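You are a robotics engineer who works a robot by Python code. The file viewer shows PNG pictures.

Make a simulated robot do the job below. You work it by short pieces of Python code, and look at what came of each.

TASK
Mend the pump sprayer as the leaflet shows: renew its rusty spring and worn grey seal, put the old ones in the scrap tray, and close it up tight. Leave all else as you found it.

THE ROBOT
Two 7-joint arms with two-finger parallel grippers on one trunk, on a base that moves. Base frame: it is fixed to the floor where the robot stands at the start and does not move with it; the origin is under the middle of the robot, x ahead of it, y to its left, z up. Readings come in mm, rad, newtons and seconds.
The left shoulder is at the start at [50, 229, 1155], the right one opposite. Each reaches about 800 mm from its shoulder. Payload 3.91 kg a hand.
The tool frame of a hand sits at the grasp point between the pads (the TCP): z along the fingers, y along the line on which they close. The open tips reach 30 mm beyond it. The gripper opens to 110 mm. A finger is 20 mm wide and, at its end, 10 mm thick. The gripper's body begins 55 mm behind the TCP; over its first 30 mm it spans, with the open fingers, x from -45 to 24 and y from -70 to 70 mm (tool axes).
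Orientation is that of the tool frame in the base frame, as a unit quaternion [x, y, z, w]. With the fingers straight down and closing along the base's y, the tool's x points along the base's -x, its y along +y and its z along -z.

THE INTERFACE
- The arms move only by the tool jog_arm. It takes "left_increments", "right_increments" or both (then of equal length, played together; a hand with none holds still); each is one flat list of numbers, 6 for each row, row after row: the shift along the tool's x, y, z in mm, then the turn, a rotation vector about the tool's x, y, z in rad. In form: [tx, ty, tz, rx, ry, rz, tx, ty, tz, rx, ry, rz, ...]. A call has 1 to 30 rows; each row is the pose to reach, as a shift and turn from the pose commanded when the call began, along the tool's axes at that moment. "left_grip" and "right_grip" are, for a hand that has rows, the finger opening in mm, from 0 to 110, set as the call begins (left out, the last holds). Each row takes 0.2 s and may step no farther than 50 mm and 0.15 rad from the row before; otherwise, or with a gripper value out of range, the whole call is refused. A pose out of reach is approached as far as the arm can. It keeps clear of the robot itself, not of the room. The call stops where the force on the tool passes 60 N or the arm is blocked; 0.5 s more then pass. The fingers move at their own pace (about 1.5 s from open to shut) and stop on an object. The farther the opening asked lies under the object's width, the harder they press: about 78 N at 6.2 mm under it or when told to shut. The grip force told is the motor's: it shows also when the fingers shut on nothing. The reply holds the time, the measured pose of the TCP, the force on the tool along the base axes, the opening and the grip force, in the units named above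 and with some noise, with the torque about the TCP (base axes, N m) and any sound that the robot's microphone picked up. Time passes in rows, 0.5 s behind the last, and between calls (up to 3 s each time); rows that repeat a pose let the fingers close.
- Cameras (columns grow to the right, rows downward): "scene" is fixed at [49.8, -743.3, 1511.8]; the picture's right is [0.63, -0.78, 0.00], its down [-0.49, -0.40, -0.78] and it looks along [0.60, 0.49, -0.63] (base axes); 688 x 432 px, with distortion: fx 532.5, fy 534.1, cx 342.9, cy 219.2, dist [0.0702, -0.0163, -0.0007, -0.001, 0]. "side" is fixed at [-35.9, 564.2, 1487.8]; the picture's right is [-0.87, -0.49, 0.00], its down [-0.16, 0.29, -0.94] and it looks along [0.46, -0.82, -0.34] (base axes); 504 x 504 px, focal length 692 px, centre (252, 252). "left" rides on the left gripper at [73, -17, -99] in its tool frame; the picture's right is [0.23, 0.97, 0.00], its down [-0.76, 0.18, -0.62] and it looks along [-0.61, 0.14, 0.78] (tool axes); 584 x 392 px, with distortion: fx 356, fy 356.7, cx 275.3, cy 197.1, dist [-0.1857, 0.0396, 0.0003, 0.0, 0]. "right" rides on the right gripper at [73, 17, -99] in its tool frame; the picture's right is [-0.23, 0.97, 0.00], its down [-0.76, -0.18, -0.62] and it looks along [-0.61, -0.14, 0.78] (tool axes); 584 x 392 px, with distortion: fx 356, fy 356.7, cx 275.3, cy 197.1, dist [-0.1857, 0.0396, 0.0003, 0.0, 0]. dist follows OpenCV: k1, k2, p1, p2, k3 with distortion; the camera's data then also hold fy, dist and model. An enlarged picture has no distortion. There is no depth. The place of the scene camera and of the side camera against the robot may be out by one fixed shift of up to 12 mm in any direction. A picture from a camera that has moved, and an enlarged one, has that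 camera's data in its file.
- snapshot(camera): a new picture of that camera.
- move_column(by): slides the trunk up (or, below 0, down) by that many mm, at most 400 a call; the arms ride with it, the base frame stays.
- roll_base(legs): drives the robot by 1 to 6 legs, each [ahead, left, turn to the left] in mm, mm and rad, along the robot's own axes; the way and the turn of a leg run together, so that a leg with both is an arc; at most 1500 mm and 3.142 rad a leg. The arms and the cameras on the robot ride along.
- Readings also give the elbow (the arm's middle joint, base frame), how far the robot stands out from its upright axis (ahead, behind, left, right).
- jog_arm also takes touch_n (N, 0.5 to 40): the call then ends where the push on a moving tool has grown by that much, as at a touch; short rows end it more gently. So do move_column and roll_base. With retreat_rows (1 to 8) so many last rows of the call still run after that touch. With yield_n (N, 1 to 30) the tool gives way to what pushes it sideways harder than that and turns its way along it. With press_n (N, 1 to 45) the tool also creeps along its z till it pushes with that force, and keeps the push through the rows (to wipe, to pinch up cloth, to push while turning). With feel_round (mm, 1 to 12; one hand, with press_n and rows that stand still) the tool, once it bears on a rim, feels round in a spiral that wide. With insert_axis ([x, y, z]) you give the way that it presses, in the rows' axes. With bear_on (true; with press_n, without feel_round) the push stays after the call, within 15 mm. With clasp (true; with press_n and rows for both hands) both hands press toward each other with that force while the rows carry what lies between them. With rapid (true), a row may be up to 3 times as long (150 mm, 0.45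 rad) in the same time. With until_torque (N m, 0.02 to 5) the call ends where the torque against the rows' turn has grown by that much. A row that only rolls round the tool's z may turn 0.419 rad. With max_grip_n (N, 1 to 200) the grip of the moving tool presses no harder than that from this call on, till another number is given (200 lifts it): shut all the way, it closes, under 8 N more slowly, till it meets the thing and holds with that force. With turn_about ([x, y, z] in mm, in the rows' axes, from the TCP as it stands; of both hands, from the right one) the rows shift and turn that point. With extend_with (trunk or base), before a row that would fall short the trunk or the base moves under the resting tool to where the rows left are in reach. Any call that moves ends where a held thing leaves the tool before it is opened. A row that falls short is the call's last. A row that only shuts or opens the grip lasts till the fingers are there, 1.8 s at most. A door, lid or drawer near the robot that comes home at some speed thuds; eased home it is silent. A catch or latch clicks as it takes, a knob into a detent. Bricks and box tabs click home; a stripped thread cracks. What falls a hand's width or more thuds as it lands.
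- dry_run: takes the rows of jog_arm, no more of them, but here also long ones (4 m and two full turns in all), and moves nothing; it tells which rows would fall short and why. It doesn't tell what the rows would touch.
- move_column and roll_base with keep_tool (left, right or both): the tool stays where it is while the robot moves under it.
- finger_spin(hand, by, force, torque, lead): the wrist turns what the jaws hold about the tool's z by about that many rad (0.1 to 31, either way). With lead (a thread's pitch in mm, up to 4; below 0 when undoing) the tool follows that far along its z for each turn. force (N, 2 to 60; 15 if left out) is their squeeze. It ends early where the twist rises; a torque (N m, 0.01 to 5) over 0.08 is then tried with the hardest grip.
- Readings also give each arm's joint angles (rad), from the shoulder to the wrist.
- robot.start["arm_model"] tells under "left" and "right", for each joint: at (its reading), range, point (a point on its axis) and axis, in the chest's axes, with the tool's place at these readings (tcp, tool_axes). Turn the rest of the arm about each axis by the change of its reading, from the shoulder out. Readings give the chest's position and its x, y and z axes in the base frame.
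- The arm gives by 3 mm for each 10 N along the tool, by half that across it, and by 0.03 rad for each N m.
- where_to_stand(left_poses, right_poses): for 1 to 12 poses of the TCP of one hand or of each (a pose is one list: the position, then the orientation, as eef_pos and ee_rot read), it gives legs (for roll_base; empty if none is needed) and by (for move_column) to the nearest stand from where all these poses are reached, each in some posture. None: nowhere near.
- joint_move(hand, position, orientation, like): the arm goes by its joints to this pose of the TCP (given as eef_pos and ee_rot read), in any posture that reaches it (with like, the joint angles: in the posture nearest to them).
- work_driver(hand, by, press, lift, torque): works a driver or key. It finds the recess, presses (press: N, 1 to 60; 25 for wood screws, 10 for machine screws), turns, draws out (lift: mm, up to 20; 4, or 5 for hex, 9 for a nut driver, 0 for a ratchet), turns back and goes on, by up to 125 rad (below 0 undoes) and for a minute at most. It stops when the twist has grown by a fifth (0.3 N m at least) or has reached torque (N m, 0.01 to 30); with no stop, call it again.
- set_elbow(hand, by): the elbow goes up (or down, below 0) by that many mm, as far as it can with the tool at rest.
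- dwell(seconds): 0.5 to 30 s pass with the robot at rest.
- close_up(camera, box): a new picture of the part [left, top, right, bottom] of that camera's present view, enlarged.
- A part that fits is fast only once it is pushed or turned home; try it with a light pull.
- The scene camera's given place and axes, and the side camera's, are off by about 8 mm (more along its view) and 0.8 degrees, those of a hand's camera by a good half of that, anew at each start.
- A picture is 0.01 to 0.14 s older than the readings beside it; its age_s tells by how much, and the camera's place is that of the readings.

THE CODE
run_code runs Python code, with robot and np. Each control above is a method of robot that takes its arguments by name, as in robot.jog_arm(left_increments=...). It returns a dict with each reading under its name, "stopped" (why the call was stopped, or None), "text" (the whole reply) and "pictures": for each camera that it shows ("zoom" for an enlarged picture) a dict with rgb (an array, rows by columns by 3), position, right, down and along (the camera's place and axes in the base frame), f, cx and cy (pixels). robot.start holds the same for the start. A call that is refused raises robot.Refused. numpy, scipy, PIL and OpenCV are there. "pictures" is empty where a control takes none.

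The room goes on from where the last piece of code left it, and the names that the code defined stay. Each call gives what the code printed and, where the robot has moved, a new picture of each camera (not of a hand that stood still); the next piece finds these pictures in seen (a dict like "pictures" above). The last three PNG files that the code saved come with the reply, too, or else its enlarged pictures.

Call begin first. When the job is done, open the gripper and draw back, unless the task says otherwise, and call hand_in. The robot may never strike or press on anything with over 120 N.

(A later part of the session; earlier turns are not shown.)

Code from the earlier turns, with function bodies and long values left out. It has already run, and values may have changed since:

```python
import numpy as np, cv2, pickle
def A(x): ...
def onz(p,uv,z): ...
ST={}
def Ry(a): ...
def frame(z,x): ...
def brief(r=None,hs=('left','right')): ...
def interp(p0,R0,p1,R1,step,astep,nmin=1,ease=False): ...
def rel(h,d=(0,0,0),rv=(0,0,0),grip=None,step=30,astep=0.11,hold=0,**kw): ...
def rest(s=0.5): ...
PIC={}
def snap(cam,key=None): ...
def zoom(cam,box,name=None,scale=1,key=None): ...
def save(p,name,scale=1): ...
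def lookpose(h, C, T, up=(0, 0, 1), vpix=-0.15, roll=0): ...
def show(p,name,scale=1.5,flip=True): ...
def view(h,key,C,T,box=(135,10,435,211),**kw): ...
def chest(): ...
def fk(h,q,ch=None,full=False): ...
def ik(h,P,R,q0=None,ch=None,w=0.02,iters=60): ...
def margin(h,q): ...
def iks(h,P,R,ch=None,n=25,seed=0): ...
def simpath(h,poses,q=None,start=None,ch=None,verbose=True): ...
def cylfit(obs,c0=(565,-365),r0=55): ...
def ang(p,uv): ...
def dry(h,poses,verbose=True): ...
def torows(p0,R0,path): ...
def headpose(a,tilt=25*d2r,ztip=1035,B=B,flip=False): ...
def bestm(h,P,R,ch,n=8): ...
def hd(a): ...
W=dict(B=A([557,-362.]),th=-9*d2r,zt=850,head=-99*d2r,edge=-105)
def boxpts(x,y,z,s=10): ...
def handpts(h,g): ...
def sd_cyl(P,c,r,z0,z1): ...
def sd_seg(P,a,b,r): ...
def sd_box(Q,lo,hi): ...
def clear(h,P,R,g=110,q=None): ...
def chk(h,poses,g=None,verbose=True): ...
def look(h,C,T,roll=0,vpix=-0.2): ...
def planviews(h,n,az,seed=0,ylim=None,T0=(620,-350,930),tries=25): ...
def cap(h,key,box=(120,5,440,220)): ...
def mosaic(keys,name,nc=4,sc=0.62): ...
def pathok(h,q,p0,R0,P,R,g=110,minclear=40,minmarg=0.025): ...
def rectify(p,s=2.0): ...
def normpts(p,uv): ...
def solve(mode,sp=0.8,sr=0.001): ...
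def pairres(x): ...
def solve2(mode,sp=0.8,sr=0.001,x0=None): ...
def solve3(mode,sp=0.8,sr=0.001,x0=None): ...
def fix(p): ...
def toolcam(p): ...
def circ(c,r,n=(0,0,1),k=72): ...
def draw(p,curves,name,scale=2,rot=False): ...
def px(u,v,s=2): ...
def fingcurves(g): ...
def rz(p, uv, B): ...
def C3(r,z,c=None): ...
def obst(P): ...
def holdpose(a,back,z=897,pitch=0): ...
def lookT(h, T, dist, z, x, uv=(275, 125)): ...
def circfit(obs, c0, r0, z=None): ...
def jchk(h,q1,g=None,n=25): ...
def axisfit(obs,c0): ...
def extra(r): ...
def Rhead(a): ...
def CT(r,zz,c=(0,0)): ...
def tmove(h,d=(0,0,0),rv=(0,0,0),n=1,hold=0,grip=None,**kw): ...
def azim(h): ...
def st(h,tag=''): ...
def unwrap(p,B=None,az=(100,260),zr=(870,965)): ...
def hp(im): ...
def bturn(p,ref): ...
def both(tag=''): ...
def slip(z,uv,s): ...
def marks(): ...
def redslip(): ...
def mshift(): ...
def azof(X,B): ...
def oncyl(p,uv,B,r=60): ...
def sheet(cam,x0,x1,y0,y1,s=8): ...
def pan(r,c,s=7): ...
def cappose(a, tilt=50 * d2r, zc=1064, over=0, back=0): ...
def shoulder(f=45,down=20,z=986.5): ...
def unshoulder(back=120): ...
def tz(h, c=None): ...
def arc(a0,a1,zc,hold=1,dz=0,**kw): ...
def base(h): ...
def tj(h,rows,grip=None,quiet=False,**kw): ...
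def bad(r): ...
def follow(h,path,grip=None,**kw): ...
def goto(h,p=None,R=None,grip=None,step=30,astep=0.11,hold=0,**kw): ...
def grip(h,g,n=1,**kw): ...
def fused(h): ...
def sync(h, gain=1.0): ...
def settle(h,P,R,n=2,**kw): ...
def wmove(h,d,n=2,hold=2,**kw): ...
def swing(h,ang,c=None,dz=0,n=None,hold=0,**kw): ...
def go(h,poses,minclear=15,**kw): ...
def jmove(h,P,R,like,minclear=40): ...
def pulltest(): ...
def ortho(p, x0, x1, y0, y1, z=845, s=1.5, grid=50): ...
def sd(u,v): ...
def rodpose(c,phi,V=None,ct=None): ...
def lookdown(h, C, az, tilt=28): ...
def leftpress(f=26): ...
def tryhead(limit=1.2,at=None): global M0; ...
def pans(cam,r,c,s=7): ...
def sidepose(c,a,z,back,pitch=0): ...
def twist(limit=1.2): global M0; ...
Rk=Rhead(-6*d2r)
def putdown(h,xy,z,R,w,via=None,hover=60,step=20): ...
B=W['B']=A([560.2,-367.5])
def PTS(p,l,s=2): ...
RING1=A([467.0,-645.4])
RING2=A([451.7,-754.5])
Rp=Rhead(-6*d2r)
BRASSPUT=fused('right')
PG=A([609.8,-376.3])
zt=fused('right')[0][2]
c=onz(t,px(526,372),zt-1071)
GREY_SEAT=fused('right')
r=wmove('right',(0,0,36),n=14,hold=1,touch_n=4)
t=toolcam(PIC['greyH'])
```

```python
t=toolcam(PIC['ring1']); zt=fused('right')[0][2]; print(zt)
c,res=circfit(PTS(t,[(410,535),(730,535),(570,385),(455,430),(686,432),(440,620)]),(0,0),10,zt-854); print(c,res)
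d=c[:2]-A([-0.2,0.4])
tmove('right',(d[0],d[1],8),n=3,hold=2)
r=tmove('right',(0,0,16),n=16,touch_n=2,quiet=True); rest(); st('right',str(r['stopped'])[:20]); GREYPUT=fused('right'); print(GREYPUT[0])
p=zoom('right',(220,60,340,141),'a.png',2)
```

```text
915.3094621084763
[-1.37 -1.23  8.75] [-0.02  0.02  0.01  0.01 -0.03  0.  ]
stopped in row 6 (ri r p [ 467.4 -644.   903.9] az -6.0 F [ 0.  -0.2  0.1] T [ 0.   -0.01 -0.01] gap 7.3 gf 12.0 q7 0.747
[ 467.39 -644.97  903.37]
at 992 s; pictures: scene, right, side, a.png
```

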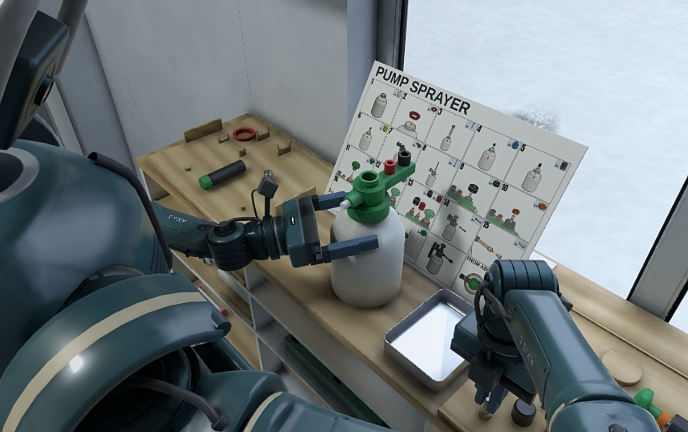

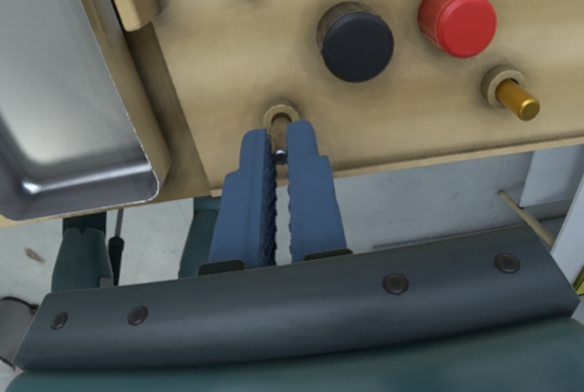

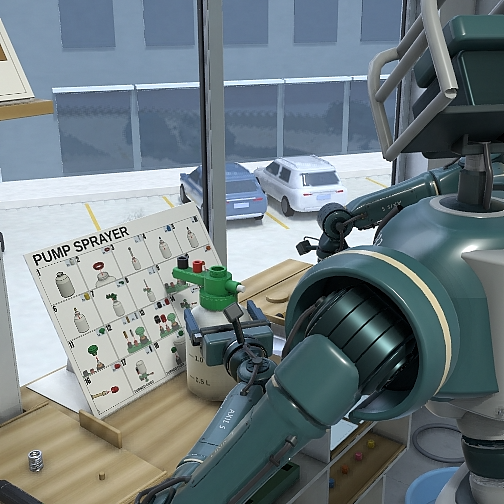

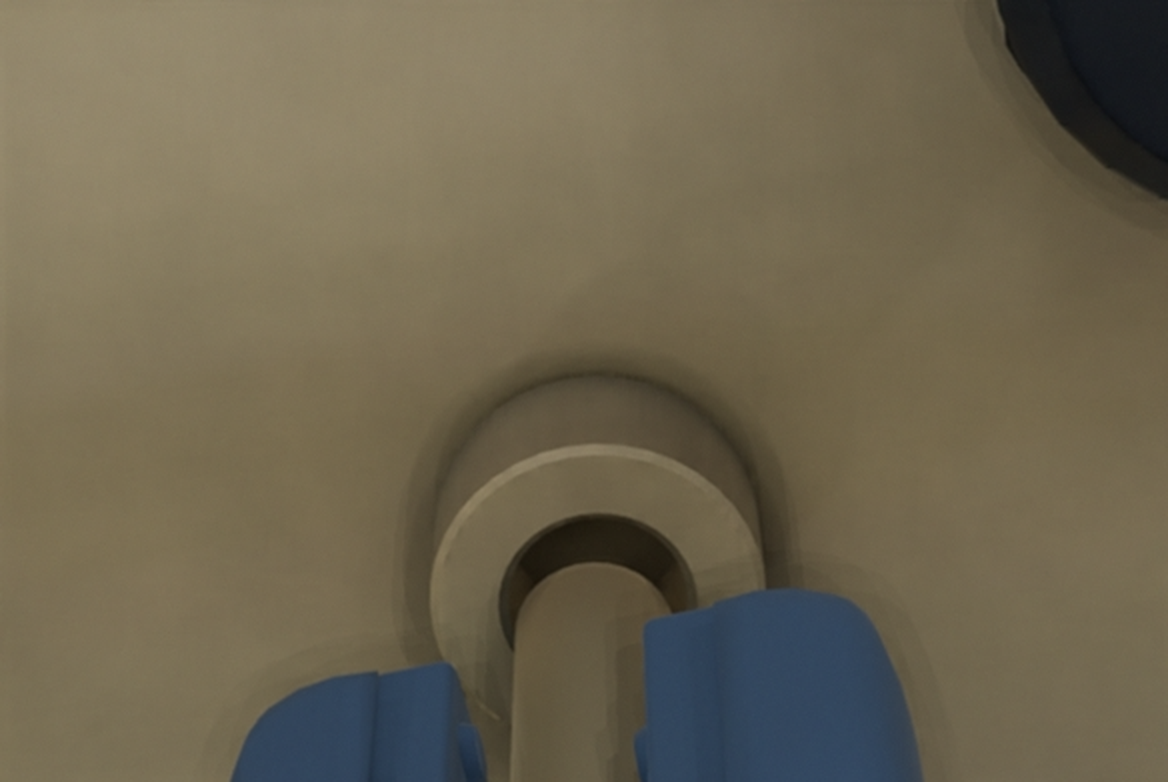

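```python
tmove('right',(1.5,0,-1),n=1,hold=2)
r=tmove('right',(0,0,13),n=16,touch_n=2,quiet=True); rest(); st('right',str(r['stopped'])[:20]); GREYPUT=fused('right'); print(GREYPUT[0])
p=zoom('right',(220,60,340,141),'a.png',2)
```

```text
stopped in row 13 (r r p [ 467.9 -645.5  896.2] az -5.8 F [ 1.2 -1.3  0. ] T [-0.09 -0.05 -0.01] gap 7.3 gf 12.1 q7 0.752
[ 468.49 -645.18  896.11]
at 996 s; pictures: scene, right, side, a.png
```

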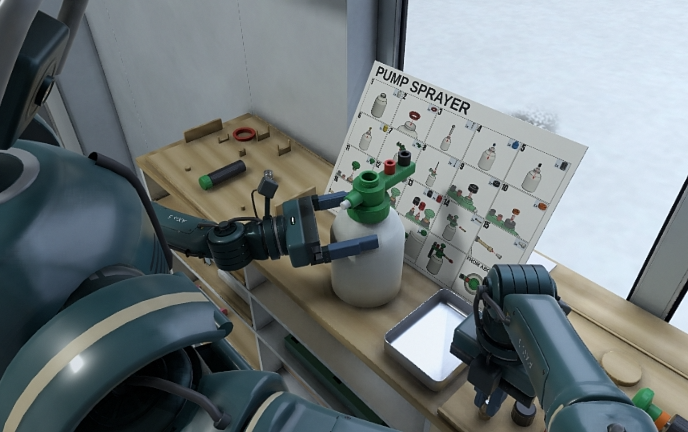

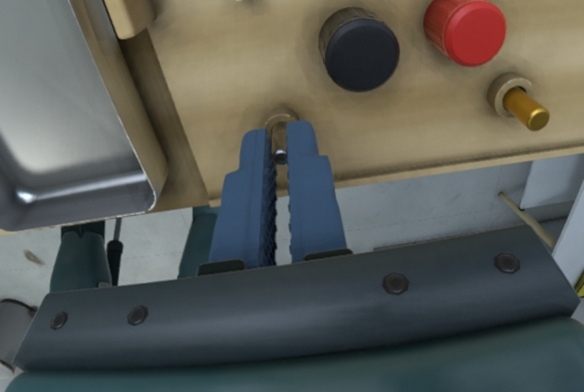

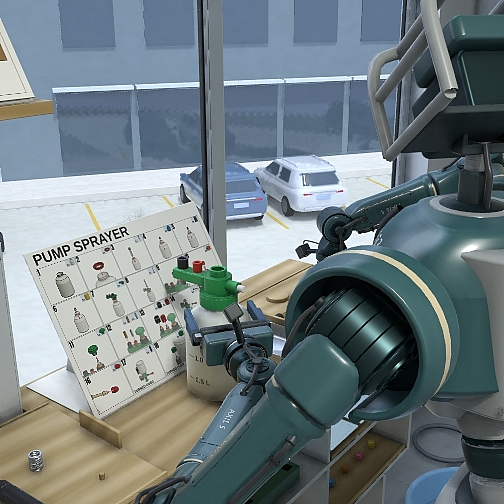

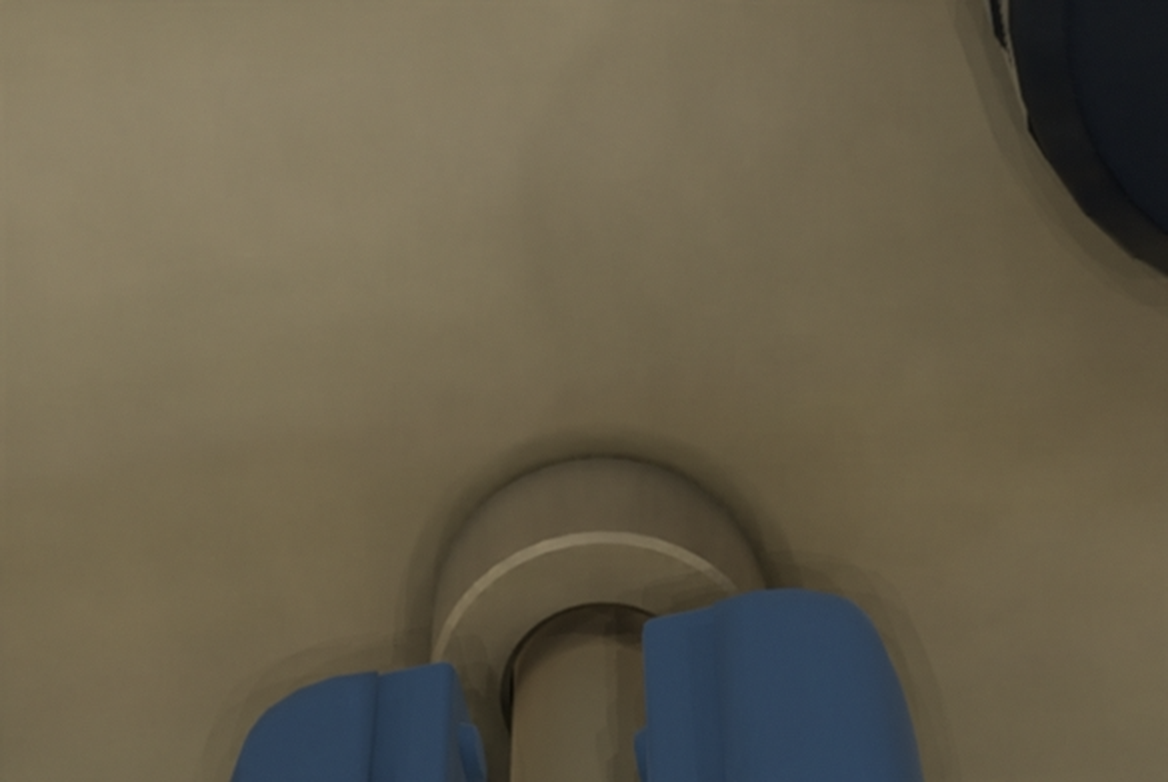

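```python
grip('right',11.5,n=5,max_grip_n=6); grip('right',20,n=3); wmove('right',(0,0,50),n=5,hold=1)
p=zoom('right',(190,30,390,164),'b.png',1.2)
go('right',[(A([*RING1[:2],1000]),Rp),(A([520,-520,1130]),Rp),(A([B[0],B[1]-20,1160]),Rp)],step=35,grip=84,max_grip_n=200)
settle('right',A([*B,1115]),Rk,step=12)
p=zoom('right',(180,40,380,174),'a.png',2,key='neck1'); print(W,B)
```

```text
{'B': array([ 560.2, -367.5]), 'th': -0.13439035240356337, 'zt': 840, 'head': 3.036872898470133, 'edge': -105, 'skip': ('knob', 'lance', 'handle')} [ 560.2 -367.5]
at 1008 s; pictures: scene, right, side, b.png, a.png
```

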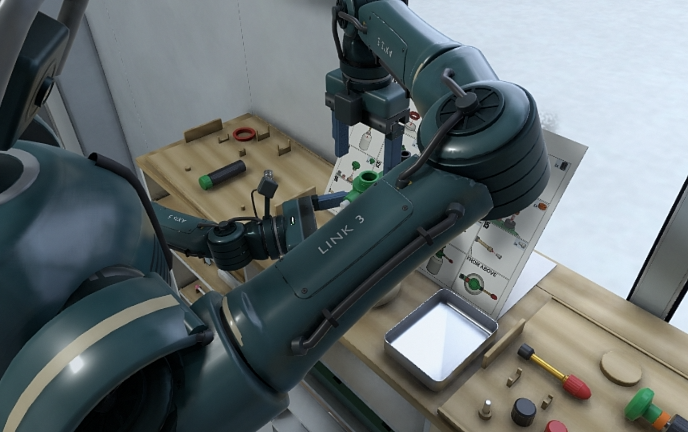

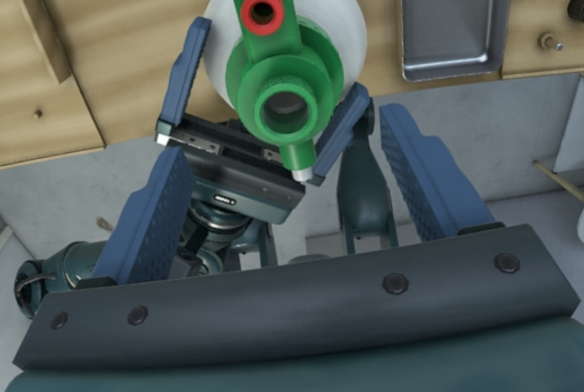

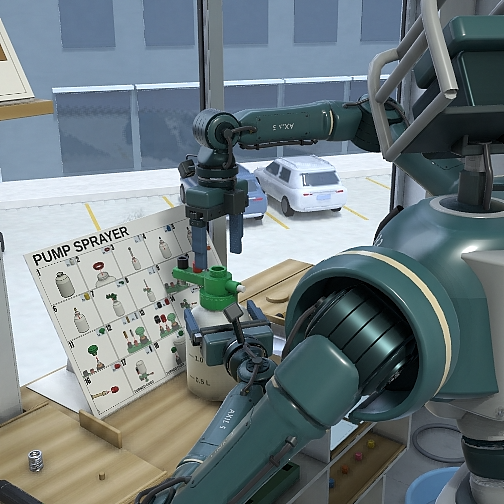

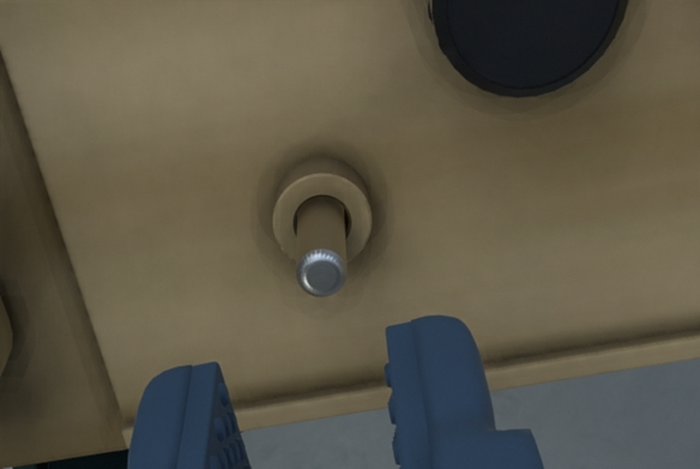

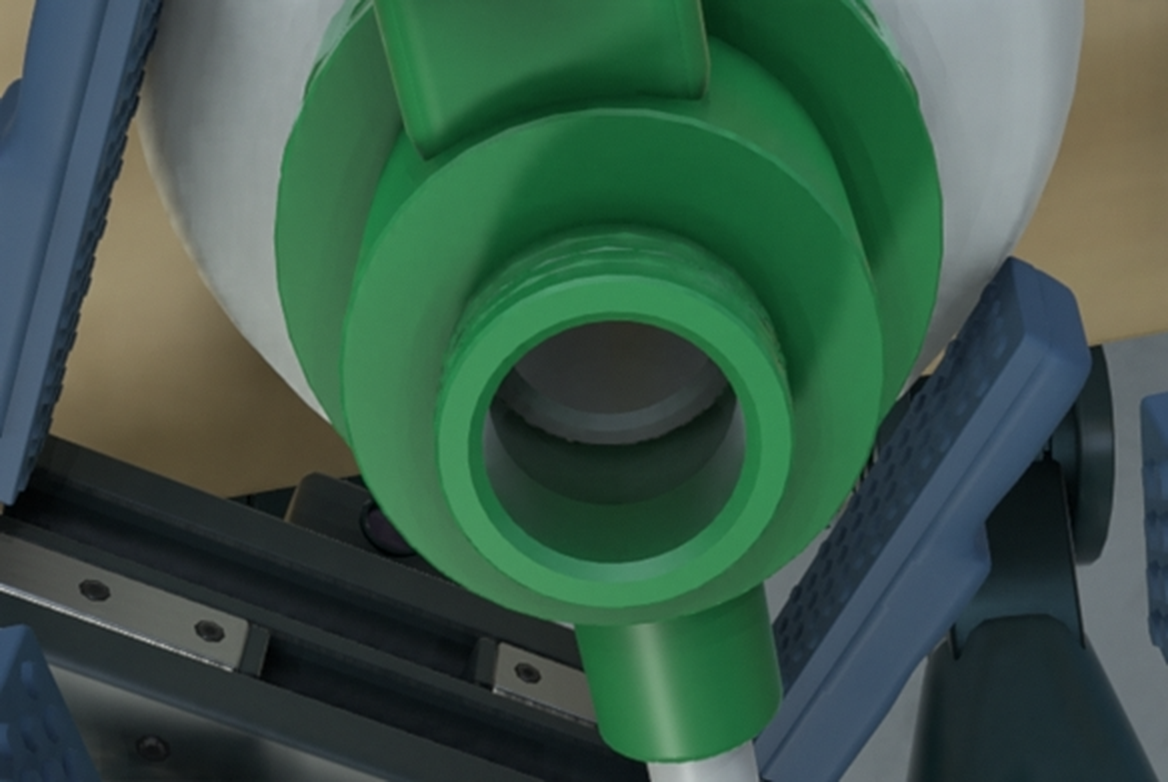

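```python
f=fix(PIC['neck1'])
c,res=circfit(PTS(f,[(438,440),(792,440),(615,274),(615,606),(490,322),(740,322),(490,558),(740,558)]),(560,-368),15,1067); print(c,res)
B=c[:2].copy(); W['B']=B
ok=tryhead(1.6); print(ok); both()
```

```text
[ 563.22 -371.02   14.94] [-0.11 -0.13  0.08  0.09  0.13 -0.09 -0.11  0.13]
 r p [ 562.6 -372.3 1044.9] az -6.2 F [ 0.9 -2.8  0.3] T [-0.17 -0.1   0.05] gap 65.3 gf 74.6 q7 1.138
      left F [-2.9  4.6 26. ] T [-0.32 -0.17  0.03] 102.1 43.8 [ 544.4 -354.4  985.7]
head 0.3 bottle 0.0 [-0.15, -0.12, -0.38] 102.1
head 0.9 bottle 0.5 [-0.22, -0.1, -0.76] 102.1
head 1.5 bottle 0.8 [-0.24, -0.1, -1.22] 102.1
head 2.1 bottle 1.0 [-0.22, -0.08, -1.41] 102.1
head 2.6 bottle 1.2 [-0.22, -0.13, -1.77] 102.1
False
 r p [ 562.2 -371.1 1045.5] az -5.5 F [ 2.5 -4.4  0.3] T [-0.11 -0.06  0.  ] gap 65.3 gf 75.0 q7 1.126
      left F [-2.5  4.9 24.2] T [-0.3  -0.17  0.38] 102.1 44.2 [ 545.3 -355.2  986.5]
at 1030 s; pictures: scene, right, side, 1321_zoom.png, 1323_zoom.png, 1325_zoom.png
```

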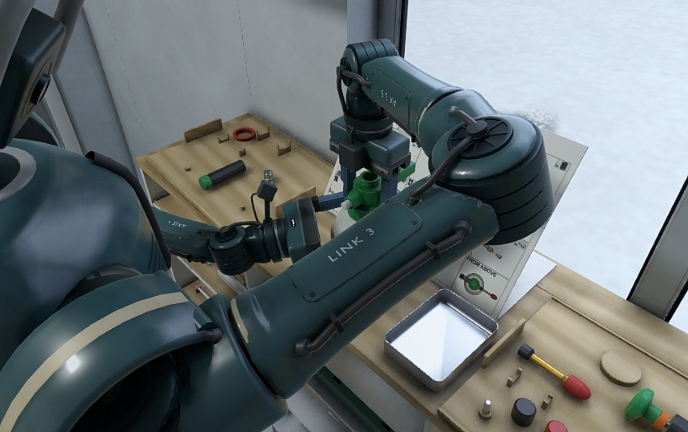

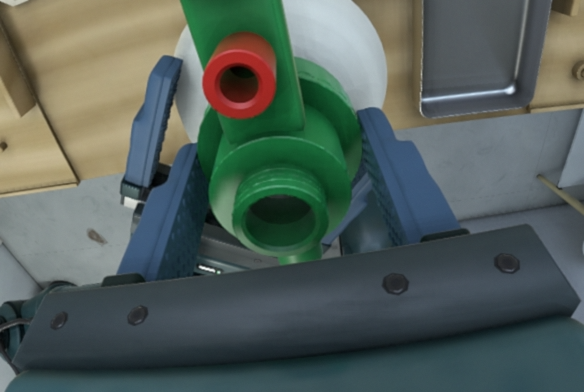

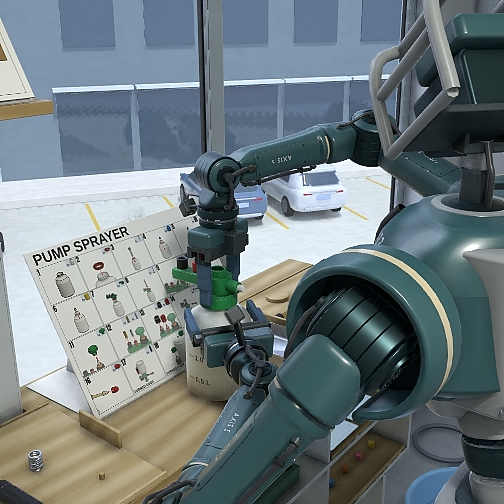

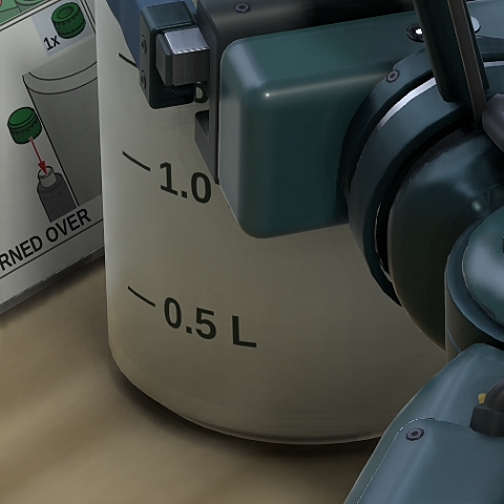

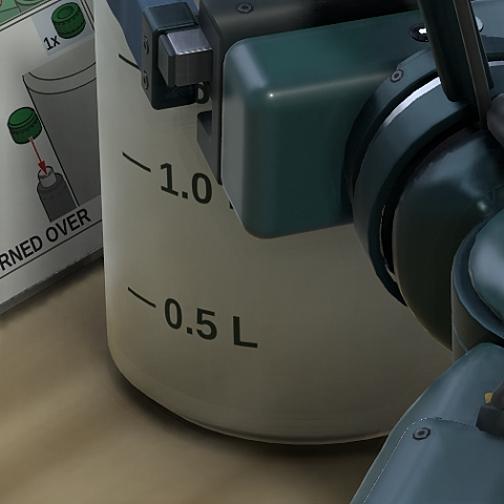

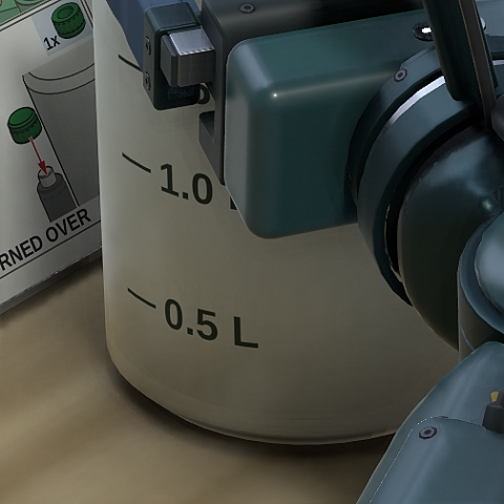

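```python
ims=[]
for box in [(50,255,110,315),(85,245,145,305),(65,300,125,360),(95,290,155,350),(115,235,175,295),(150,220,210,280)]:
    ims.append(zoom('side',box)['rgb'])
im=np.vstack([np.hstack(ims[:3]),np.hstack(ims[3:])]); save(im,'a.png',1)
```

```text
at 1030 s; pictures: a.png
```

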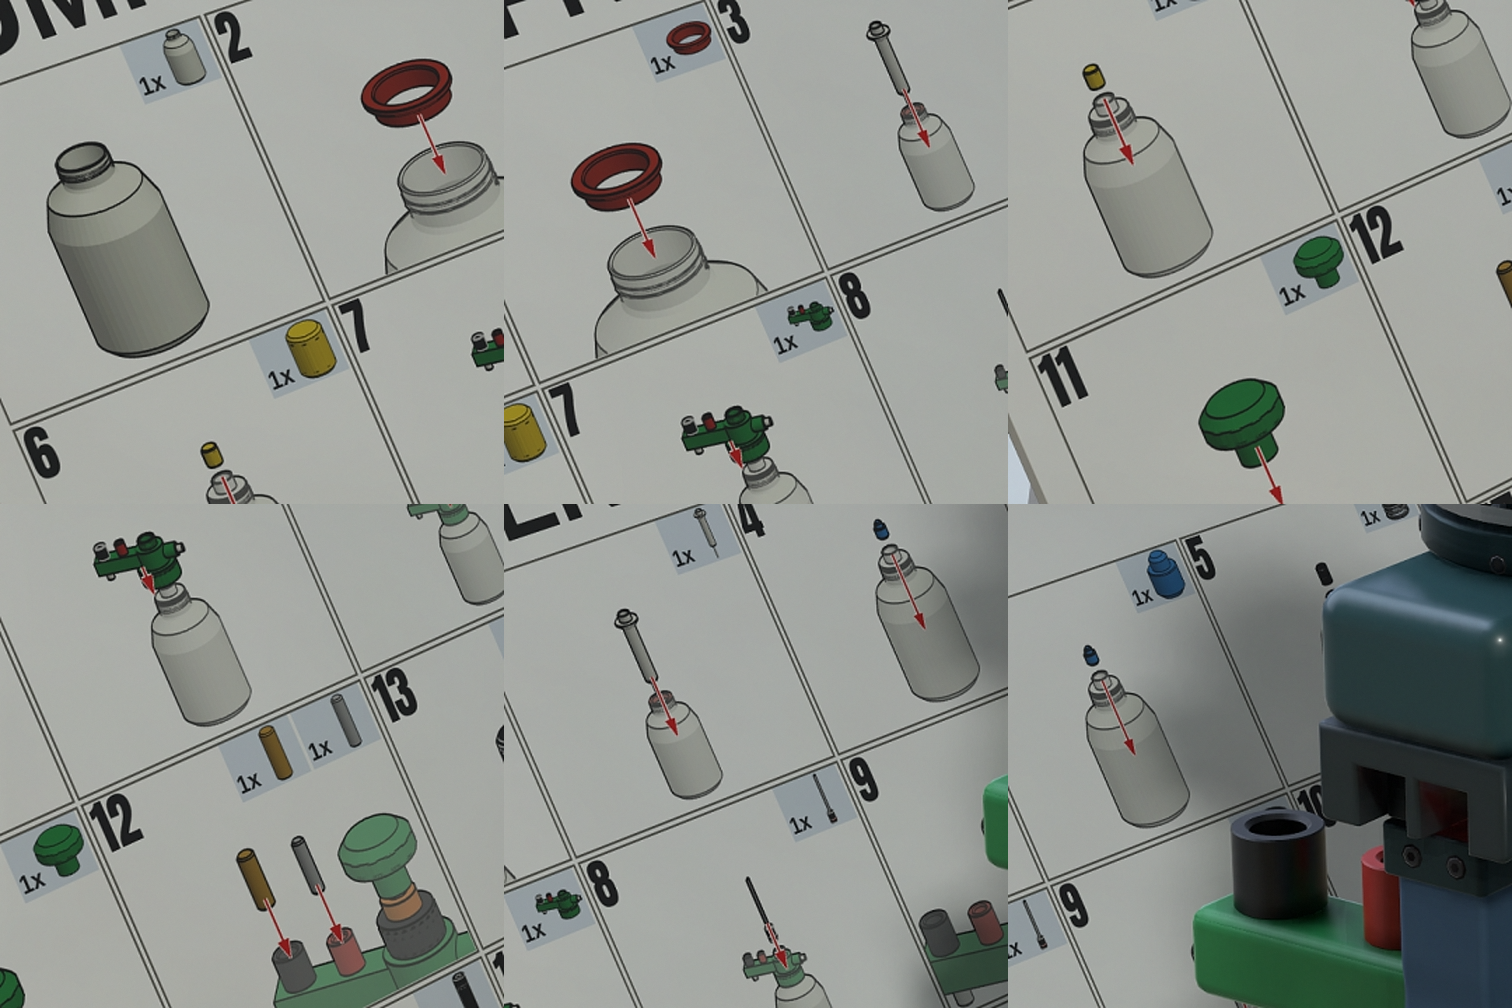

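```python
ims=[]
for box in [(48,263,74,289),(90,263,120,293),(100,288,130,318)]:
    ims.append(zoom('side',box)['rgb'])
save(np.hstack(ims),'a.png',1)
ims=[]
for box in [(360,85,420,125),(385,105,445,145)]:
    ims.append(zoom('scene',box)['rgb'])
save(np.hstack(ims),'b.png',1)
```

```text
at 1030 s; pictures: a.png, b.png
```

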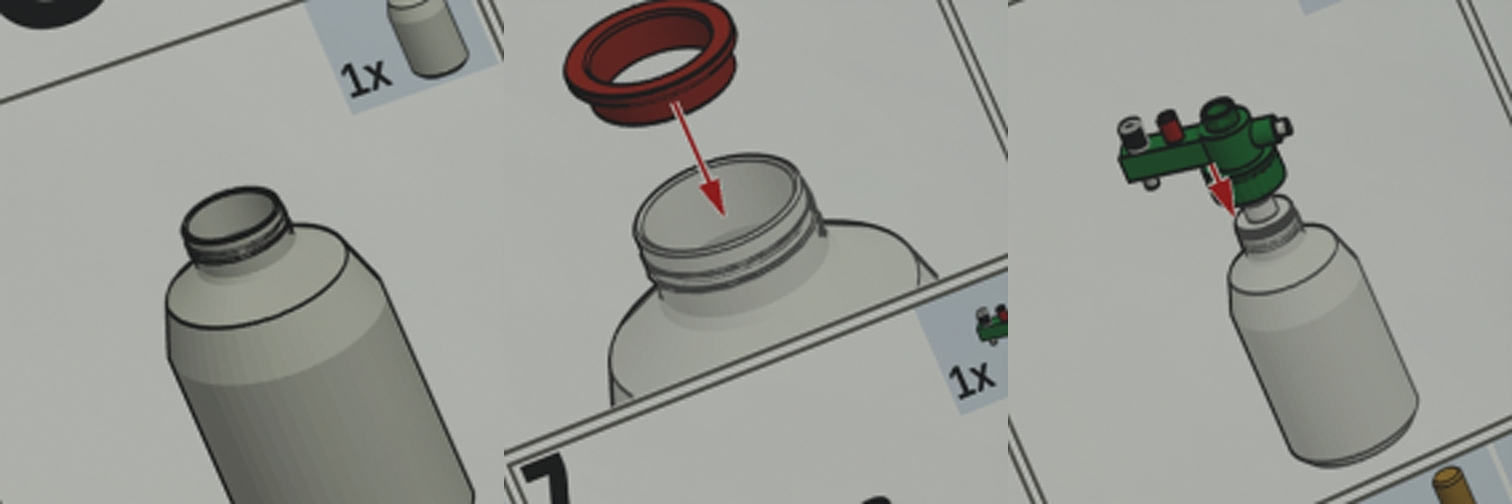

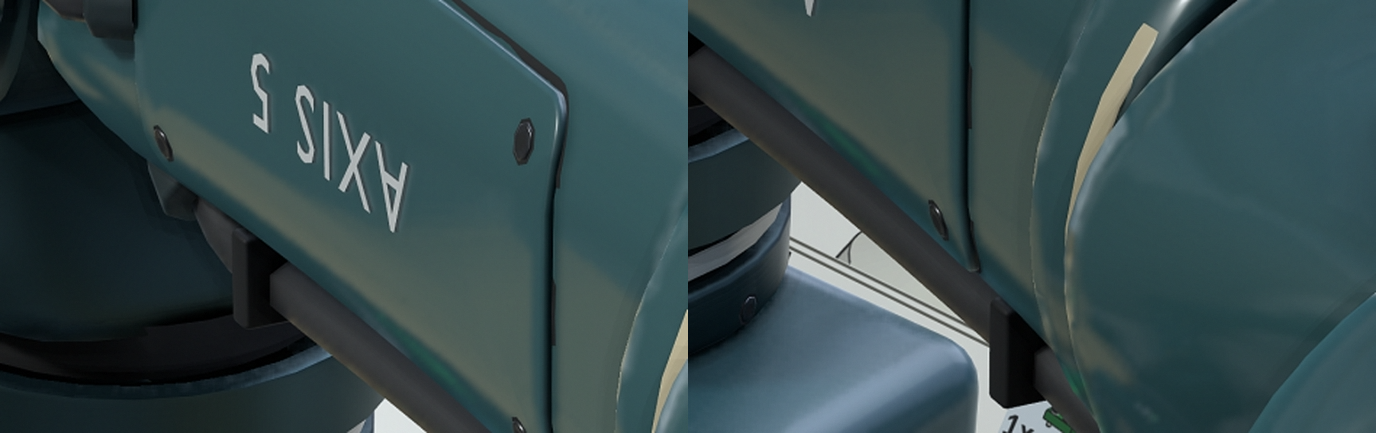

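```python
def sockx():
    q=zoom('side',(166,246,200,280)); g=cv2.cvtColor(q['rgb'],cv2.COLOR_RGB2GRAY).astype(np.float32); return g,q
def match(g,g0,box=(150,120,350,330)):
    T=g0[box[1]:box[3],box[0]:box[2]]; r=cv2.matchTemplate(g,T,cv2.TM_CCOEFF_NORMED); _,v,_,l=cv2.minMaxLoc(r); return l[0]-box[0],l[1]-box[1],round(v,2)
G0,q=sockx(); save(q,'a.png',1)
M0,_=marks(); HA0=azim('right'); tot=0
for i in range(8):
    tmove('right',rv=(0,0,0.02),n=1,hold=3); tot+=0.02
    print('hand %.1f bottle %.1f'%(azim('right')-HA0,mshift()),match(sockx()[0],G0),ST['right_wrist_torque'],ST['left_wrist_torque'],ST['left_finger_gap'])
    if abs(ST['right_wrist_torque'][2])>1.55: break
tmove('right',rv=(0,0,-tot),n=3,hold=2); both(); save(sockx()[1],'b.png',1)
```

```text
hand -0.5 bottle -0.5 (6, -2, 0.94) [-0.12, -0.12, 0.26] [-0.33, -0.2, 0.09] 102.1
hand -1.0 bottle -0.8 (9, -3, 0.93) [-0.09, -0.1, 0.7] [-0.38, -0.16, -0.26] 102.1
hand -1.4 bottle -1.0 (15, -5, 0.94) [-0.09, -0.12, 0.95] [-0.34, -0.2, -0.55] 102.1
hand -2.1 bottle -1.5 (21, -7, 0.92) [-0.07, -0.11, 1.26] [-0.33, -0.19, -0.86] 102.1
hand -2.5 bottle -1.5 (28, -10, 0.9) [-0.09, -0.11, 1.57] [-0.32, -0.21, -1.16] 102.1
 r p [ 562.5 -371.5 1044.3] az -6.2 F [ 0.5 -5.4  0.6] T [-0.14 -0.13 -0.2 ] gap 65.3 gf 74.4 q7 1.14
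      left F [-1.7  4.5 23.9] T [-0.3  -0.14 -0.08] 102.0 44.4 [ 545.9 -354.1  987.1]
at 1035 s; pictures: scene, side, a.png, b.png
```

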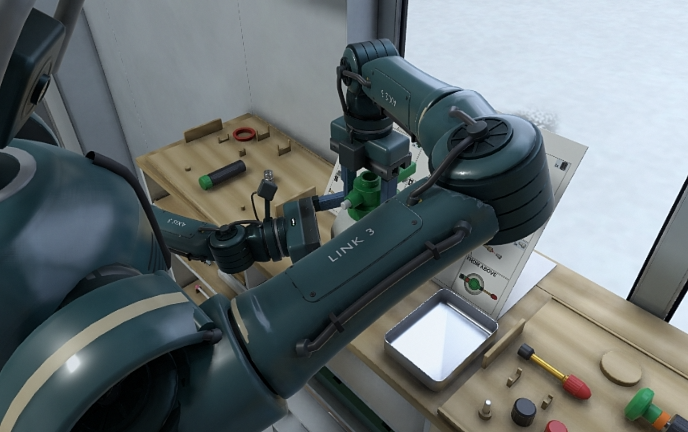

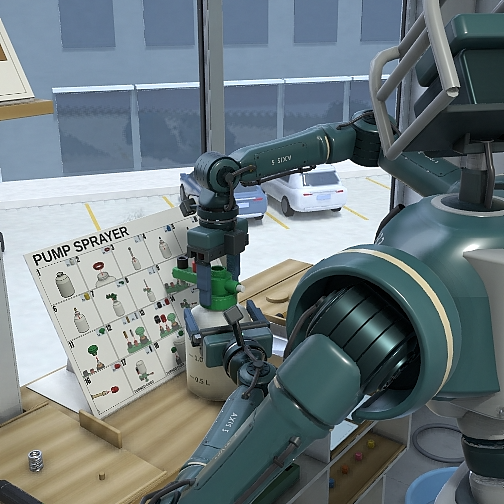

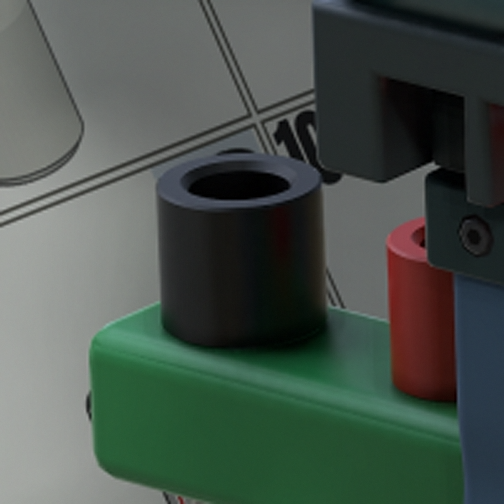

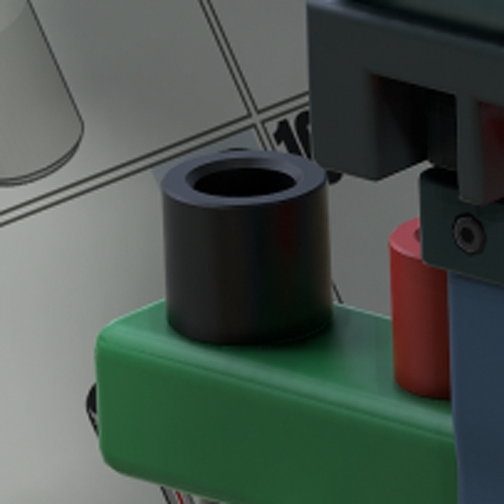

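```python
tmove('right',rv=(0,0,-0.01),n=1,hold=2)
leftpress(32); grip('left',96,n=4,max_grip_n=55); rest(); both()
for i in range(10):
    if ST['left_force'][2]>45: break
    tmove('left',(-2,0,0),n=2,hold=2); print(ST['left_force'],ST['left_finger_gap'],ST['left_gripper_force'],ST['right_force'])
rest(); both()
G0,q=sockx(); z0=fused('right')[0][2]; tot=0
for i in range(14):
    r=wmove('right',(0,0,2),n=1,hold=3); tot+=2
    print(tot,'z %.1f'%(ST['right_eef_pos'][2]-z0),match(sockx()[0],G0),ST['right_force'],ST['left_force'],ST['left_finger_gap'],ST['right_finger_gap'])
    if ST['right_force'][2]<-46 or r['stopped'] or extra(r) or (i>3 and ST['right_force'][2]>-10): break
save(zoom('side',(170,240,270,340)),'a.png',1.5)
```

```text
r p [ 562.5 -371.6 1044.3] az -5.7 F [ 3.5 -3.8  0.1] T [-0.14 -0.05 -0.27] gap 65.3 gf 74.5 q7 1.129
      left F [-4.9  4.3 35.8] T [-0.38 -0.27  0.24] 102.0 44.3 [ 545.7 -354.2  986.8]
[-6.0, 6.8, 39.0] 101.9 43.6 [4.9, -4.9, 0.1]
[-4.7, 8.9, 41.8] 101.9 43.5 [5.5, -5.1, -0.5]
[-5.0, 8.2, 46.2] 101.9 43.3 [4.4, -5.0, -0.8]
 r p [ 562.4 -371.9 1044.3] az -5.6 F [ 4.7 -5.7 -0.2] T [-0.08 -0.05 -0.21] gap 65.3 gf 73.9 q7 1.126
      left F [-4.6  8.1 46.1] T [-0.49 -0.34  0.23] 101.9 43.2 [ 545.8 -354.8  985.7]
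2 z -0.2 (0, 0, 1.0) [3.7, -7.1, -3.1] [-5.0, 8.8, 45.9] 101.9 65.3
4 z -0.2 (0, 0, 1.0) [7.9, -5.2, -8.2] [-6.6, 9.1, 46.8] 101.9 65.3
6 z -0.2 (0, 0, 1.0) [5.0, -7.1, -10.8] [-5.7, 9.0, 46.1] 101.9 65.3
8 z 1.0 (0, 0, 0.99) [7.1, -4.6, -15.0] [-7.2, 8.2, 45.2] 101.9 65.3
10 z 1.0 (0, 0, 0.99) [7.5, -3.6, -20.0] [-8.0, 8.3, 46.0] 101.9 65.3
12 z 1.0 (0, 0, 0.99) [6.8, -5.8, -23.6] [-8.4, 8.9, 46.2] 101.9 65.3
14 z 1.0 (0, 0, 0.99) [6.5, -4.6, -26.3] [-7.9, 7.5, 46.7] 101.9 65.3
16 z 1.1 (0, -1, 0.99) [6.2, -4.7, -30.2] [-8.5, 8.7, 47.3] 101.9 65.3
18 z 1.1 (0, -1, 0.99) [7.4, -4.7, -35.1] [-8.5, 7.9, 48.3] 101.9 65.3
20 z -0.6 (1, -1, 0.96) [7.2, -4.5, -38.4] [-8.6, 7.3, 48.0] 101.9 65.3
22 z -0.5 (7, -4, 0.92) [8.0, -3.8, -41.3] [-8.2, 5.6, 47.6] 101.9 65.3
24 z 1.9 (10, -16, 0.92) [7.2, -3.1, -45.3] [-8.2, 3.4, 48.8] 102.0 65.3
26 z 2.3 (12, -22, 0.9) [7.3, -2.9, -46.1] [-7.2, 3.7, 48.6] 102.0 65.3
at 1055 s; pictures: scene, side, a.png
```

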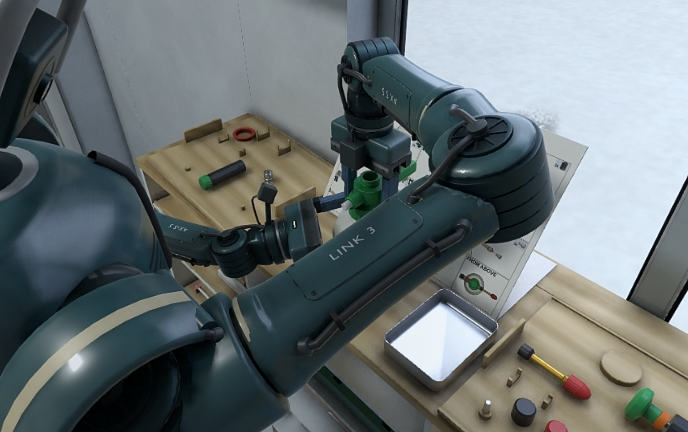

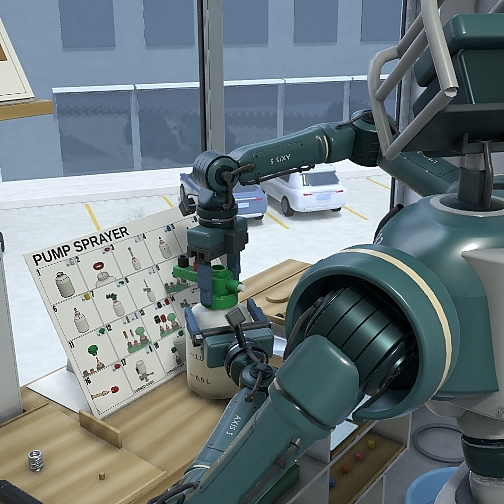

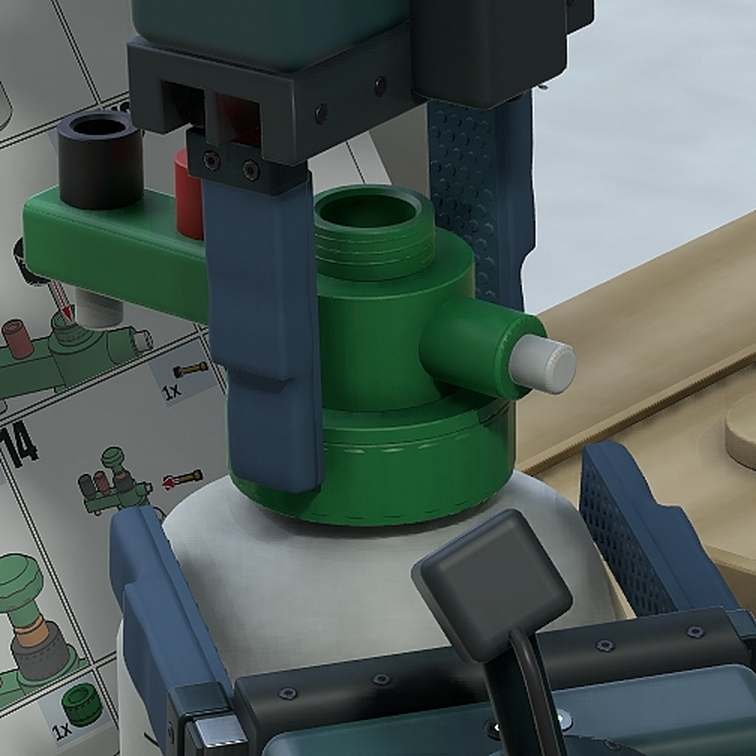

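```python
wmove('right',(0,0,-13),n=7,hold=2); both()
def twist2(limit,sgn=-1,n=14,step=0.02):
    global M0,G0
    G0,q=sockx(); M0,_=marks(); HA0=azim('right'); tot=0; peak=0
    for i in range(n):
        r=tmove('right',rv=(0,0,sgn*step),n=1,hold=3); tot+=step; T=abs(ST['right_wrist_torque'][2]); peak=max(peak,T)
        print('hand %.1f bottle %.1f'%(azim('right')-HA0,mshift()),match(sockx()[0],G0),ST['right_wrist_torque'],ST['right_force'],ST['left_wrist_torque'],ST['left_finger_gap'],ST['right_finger_gap'])
        if T>limit or T<peak-0.4 or r['stopped']: break
    return tot,peak
tot,peak=twist2(2.2)
if abs(ST['right_wrist_torque'][2])>1: tmove('right',rv=(0,0,abs(ST['right_wrist_torque'][2])*0.056),n=3,hold=2)
both(); save(zoom('side',(170,240,270,340)),'a.png',1)
```

```text
r p [ 562.5 -373.2 1046.6] az -5.6 F [  6.8  -5.7 -20.9] T [-0.19  0.1  -0.32] gap 65.3 gf 74.1 q7 1.122
      left F [-5.7  2.4 48.9] T [-0.55 -0.48  0.34] 102.0 43.7 [ 545.8 -358.1  987. ]
hand 0.6 bottle 0.0 (-3, 1, 0.98) [-0.31, 0.11, -0.57] [7.0, -5.7, -21.8] [-0.49, -0.46, 0.56] 102.0 65.3
hand 1.0 bottle 0.0 (-13, 5, 0.97) [-0.26, 0.15, -0.89] [6.6, -2.8, -22.9] [-0.48, -0.46, 0.89] 102.0 65.3
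hand 1.5 bottle 0.2 (-17, 7, 0.97) [-0.16, 0.13, -1.17] [8.7, -2.9, -22.4] [-0.46, -0.56, 1.14] 102.0 65.3
hand 2.1 bottle 0.0 (-30, 12, 0.97) [-0.17, 0.02, -1.43] [7.5, -4.7, -21.8] [-0.49, -0.49, 1.38] 102.0 65.3
hand 2.9 bottle 0.2 (-36, 14, 0.96) [-0.09, -0.13, -1.69] [10.1, -1.0, -25.4] [-0.48, -0.53, 1.58] 102.1 65.3
hand 3.7 bottle -10.5 (-45, 18, 0.96) [0.05, -0.01, -1.77] [9.7, 0.1, -23.8] [-0.42, -0.56, 1.61] 102.0 65.3
hand 4.7 bottle -10.2 (-54, 22, 0.96) [0.11, -0.05, -1.91] [9.5, -1.6, -24.2] [-0.39, -0.63, 1.71] 102.0 65.3
hand 6.0 bottle -10.2 (-66, 27, 0.95) [0.16, -0.2, -1.9] [9.1, -1.0, -24.4] [-0.39, -0.57, 1.72] 102.0 65.3
hand 7.2 bottle -10.0 (-68, 28, 0.95) [0.28, -0.14, -1.82] [9.8, -1.8, -23.2] [-0.4, -0.61, 1.7] 102.0 65.2
hand 8.5 bottle 1.0 (-71, 29, 0.95) [0.33, -0.07, -1.73] [7.4, -1.8, -23.1] [-0.47, -0.56, 1.63] 102.0 65.1
hand 10.0 bottle 1.0 (-73, 30, 0.95) [0.43, 0.02, -1.7] [5.2, -4.5, -22.7] [-0.49, -0.57, 1.63] 102.0 64.7
hand 11.9 bottle 1.0 (-69, 29, 0.94) [0.43, 0.05, -1.23] [3.4, -5.9, -21.5] [-0.54, -0.49, 1.36] 102.0 64.3
 r p [ 560.6 -372.4 1045. ] az 4.6 F [  2.6  -7.6 -22. ] T [ 0.4   0.14 -0.21] gap 64.3 gf 67.9 q7 0.949
      left F [-4.8  8.5 45.4] T [-0.55 -0.48  0.37] 102.0 43.5 [ 547.4 -356.6  985.6]
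at 1069 s; pictures: scene, right, side, a.png
```

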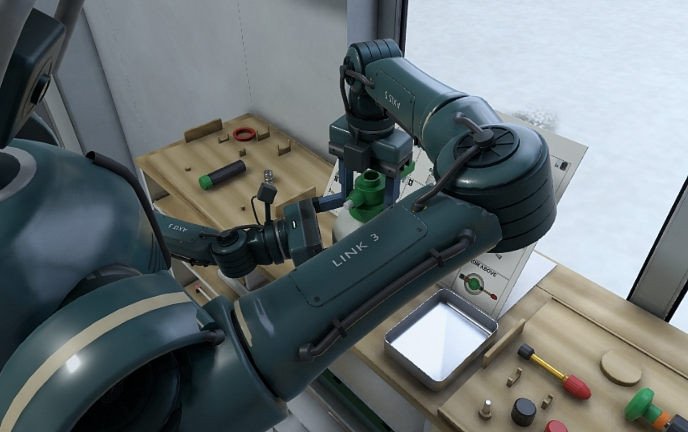

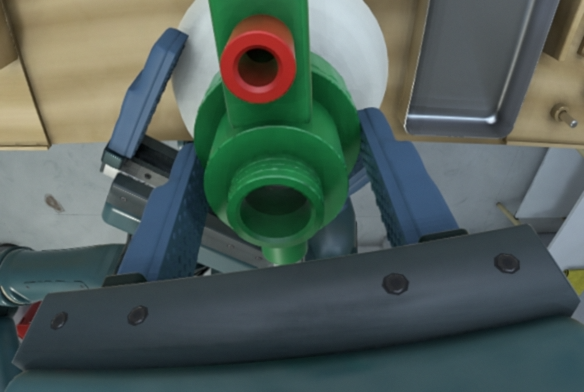

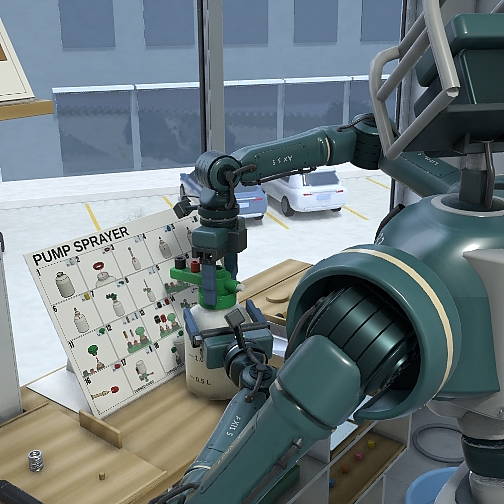

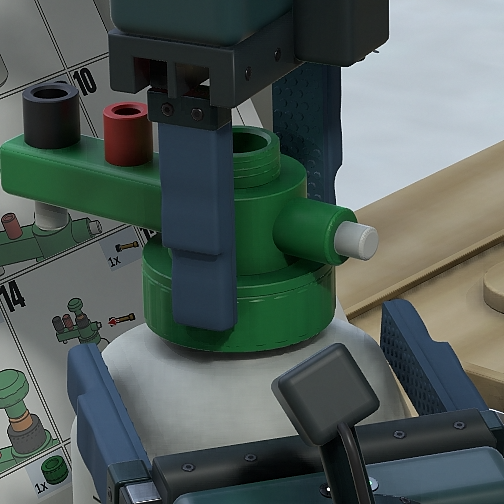

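```python
for i in range(8):
    if ST['right_force'][2]>-3: break
    wmove('right',(0,0,-2.5),n=1,hold=2)
for i in range(8):
    if ST['left_force'][2]<27: break
    tmove('left',(3,0,0),n=2,hold=2)
both()
grip('right',72,n=4); grip('right',84,n=2); wmove('right',(0,0,70),n=7,hold=1); sync('right')
settle('right',A([*B,1115]),Rk,step=12,n=1); both()
p=zoom('right',(180,0,380,174),'a.png',2,key='neck2')
q=zoom('side',(170,330,250,410),'b.png',1.5,key='mk2')
```

```text
r p [ 560.5 -373.1 1045.8] az 4.4 F [-2.8 -9.1  1.8] T [ 0.25  0.11 -0.22] gap 64.3 gf 68.1 q7 0.955
      left F [ 1.5  6.4 22.8] T [-0.57 -0.36  0.27] 102.1 44.6 [ 547.9 -356.1  986.1]
 r p [ 564.4 -369.5 1113.2] az -5.7 F [-0.2 -0.4  0.1] T [-0.02  0.    0.02] gap 84.3 gf 0.0 q7 1.087
      left F [ 0.9  2.1 22.8] T [-0.32 -0.37  0.11] 102.1 44.0 [ 547.9 -356.8  986. ]
at 1083 s; pictures: scene, right, side, a.png, b.png
```

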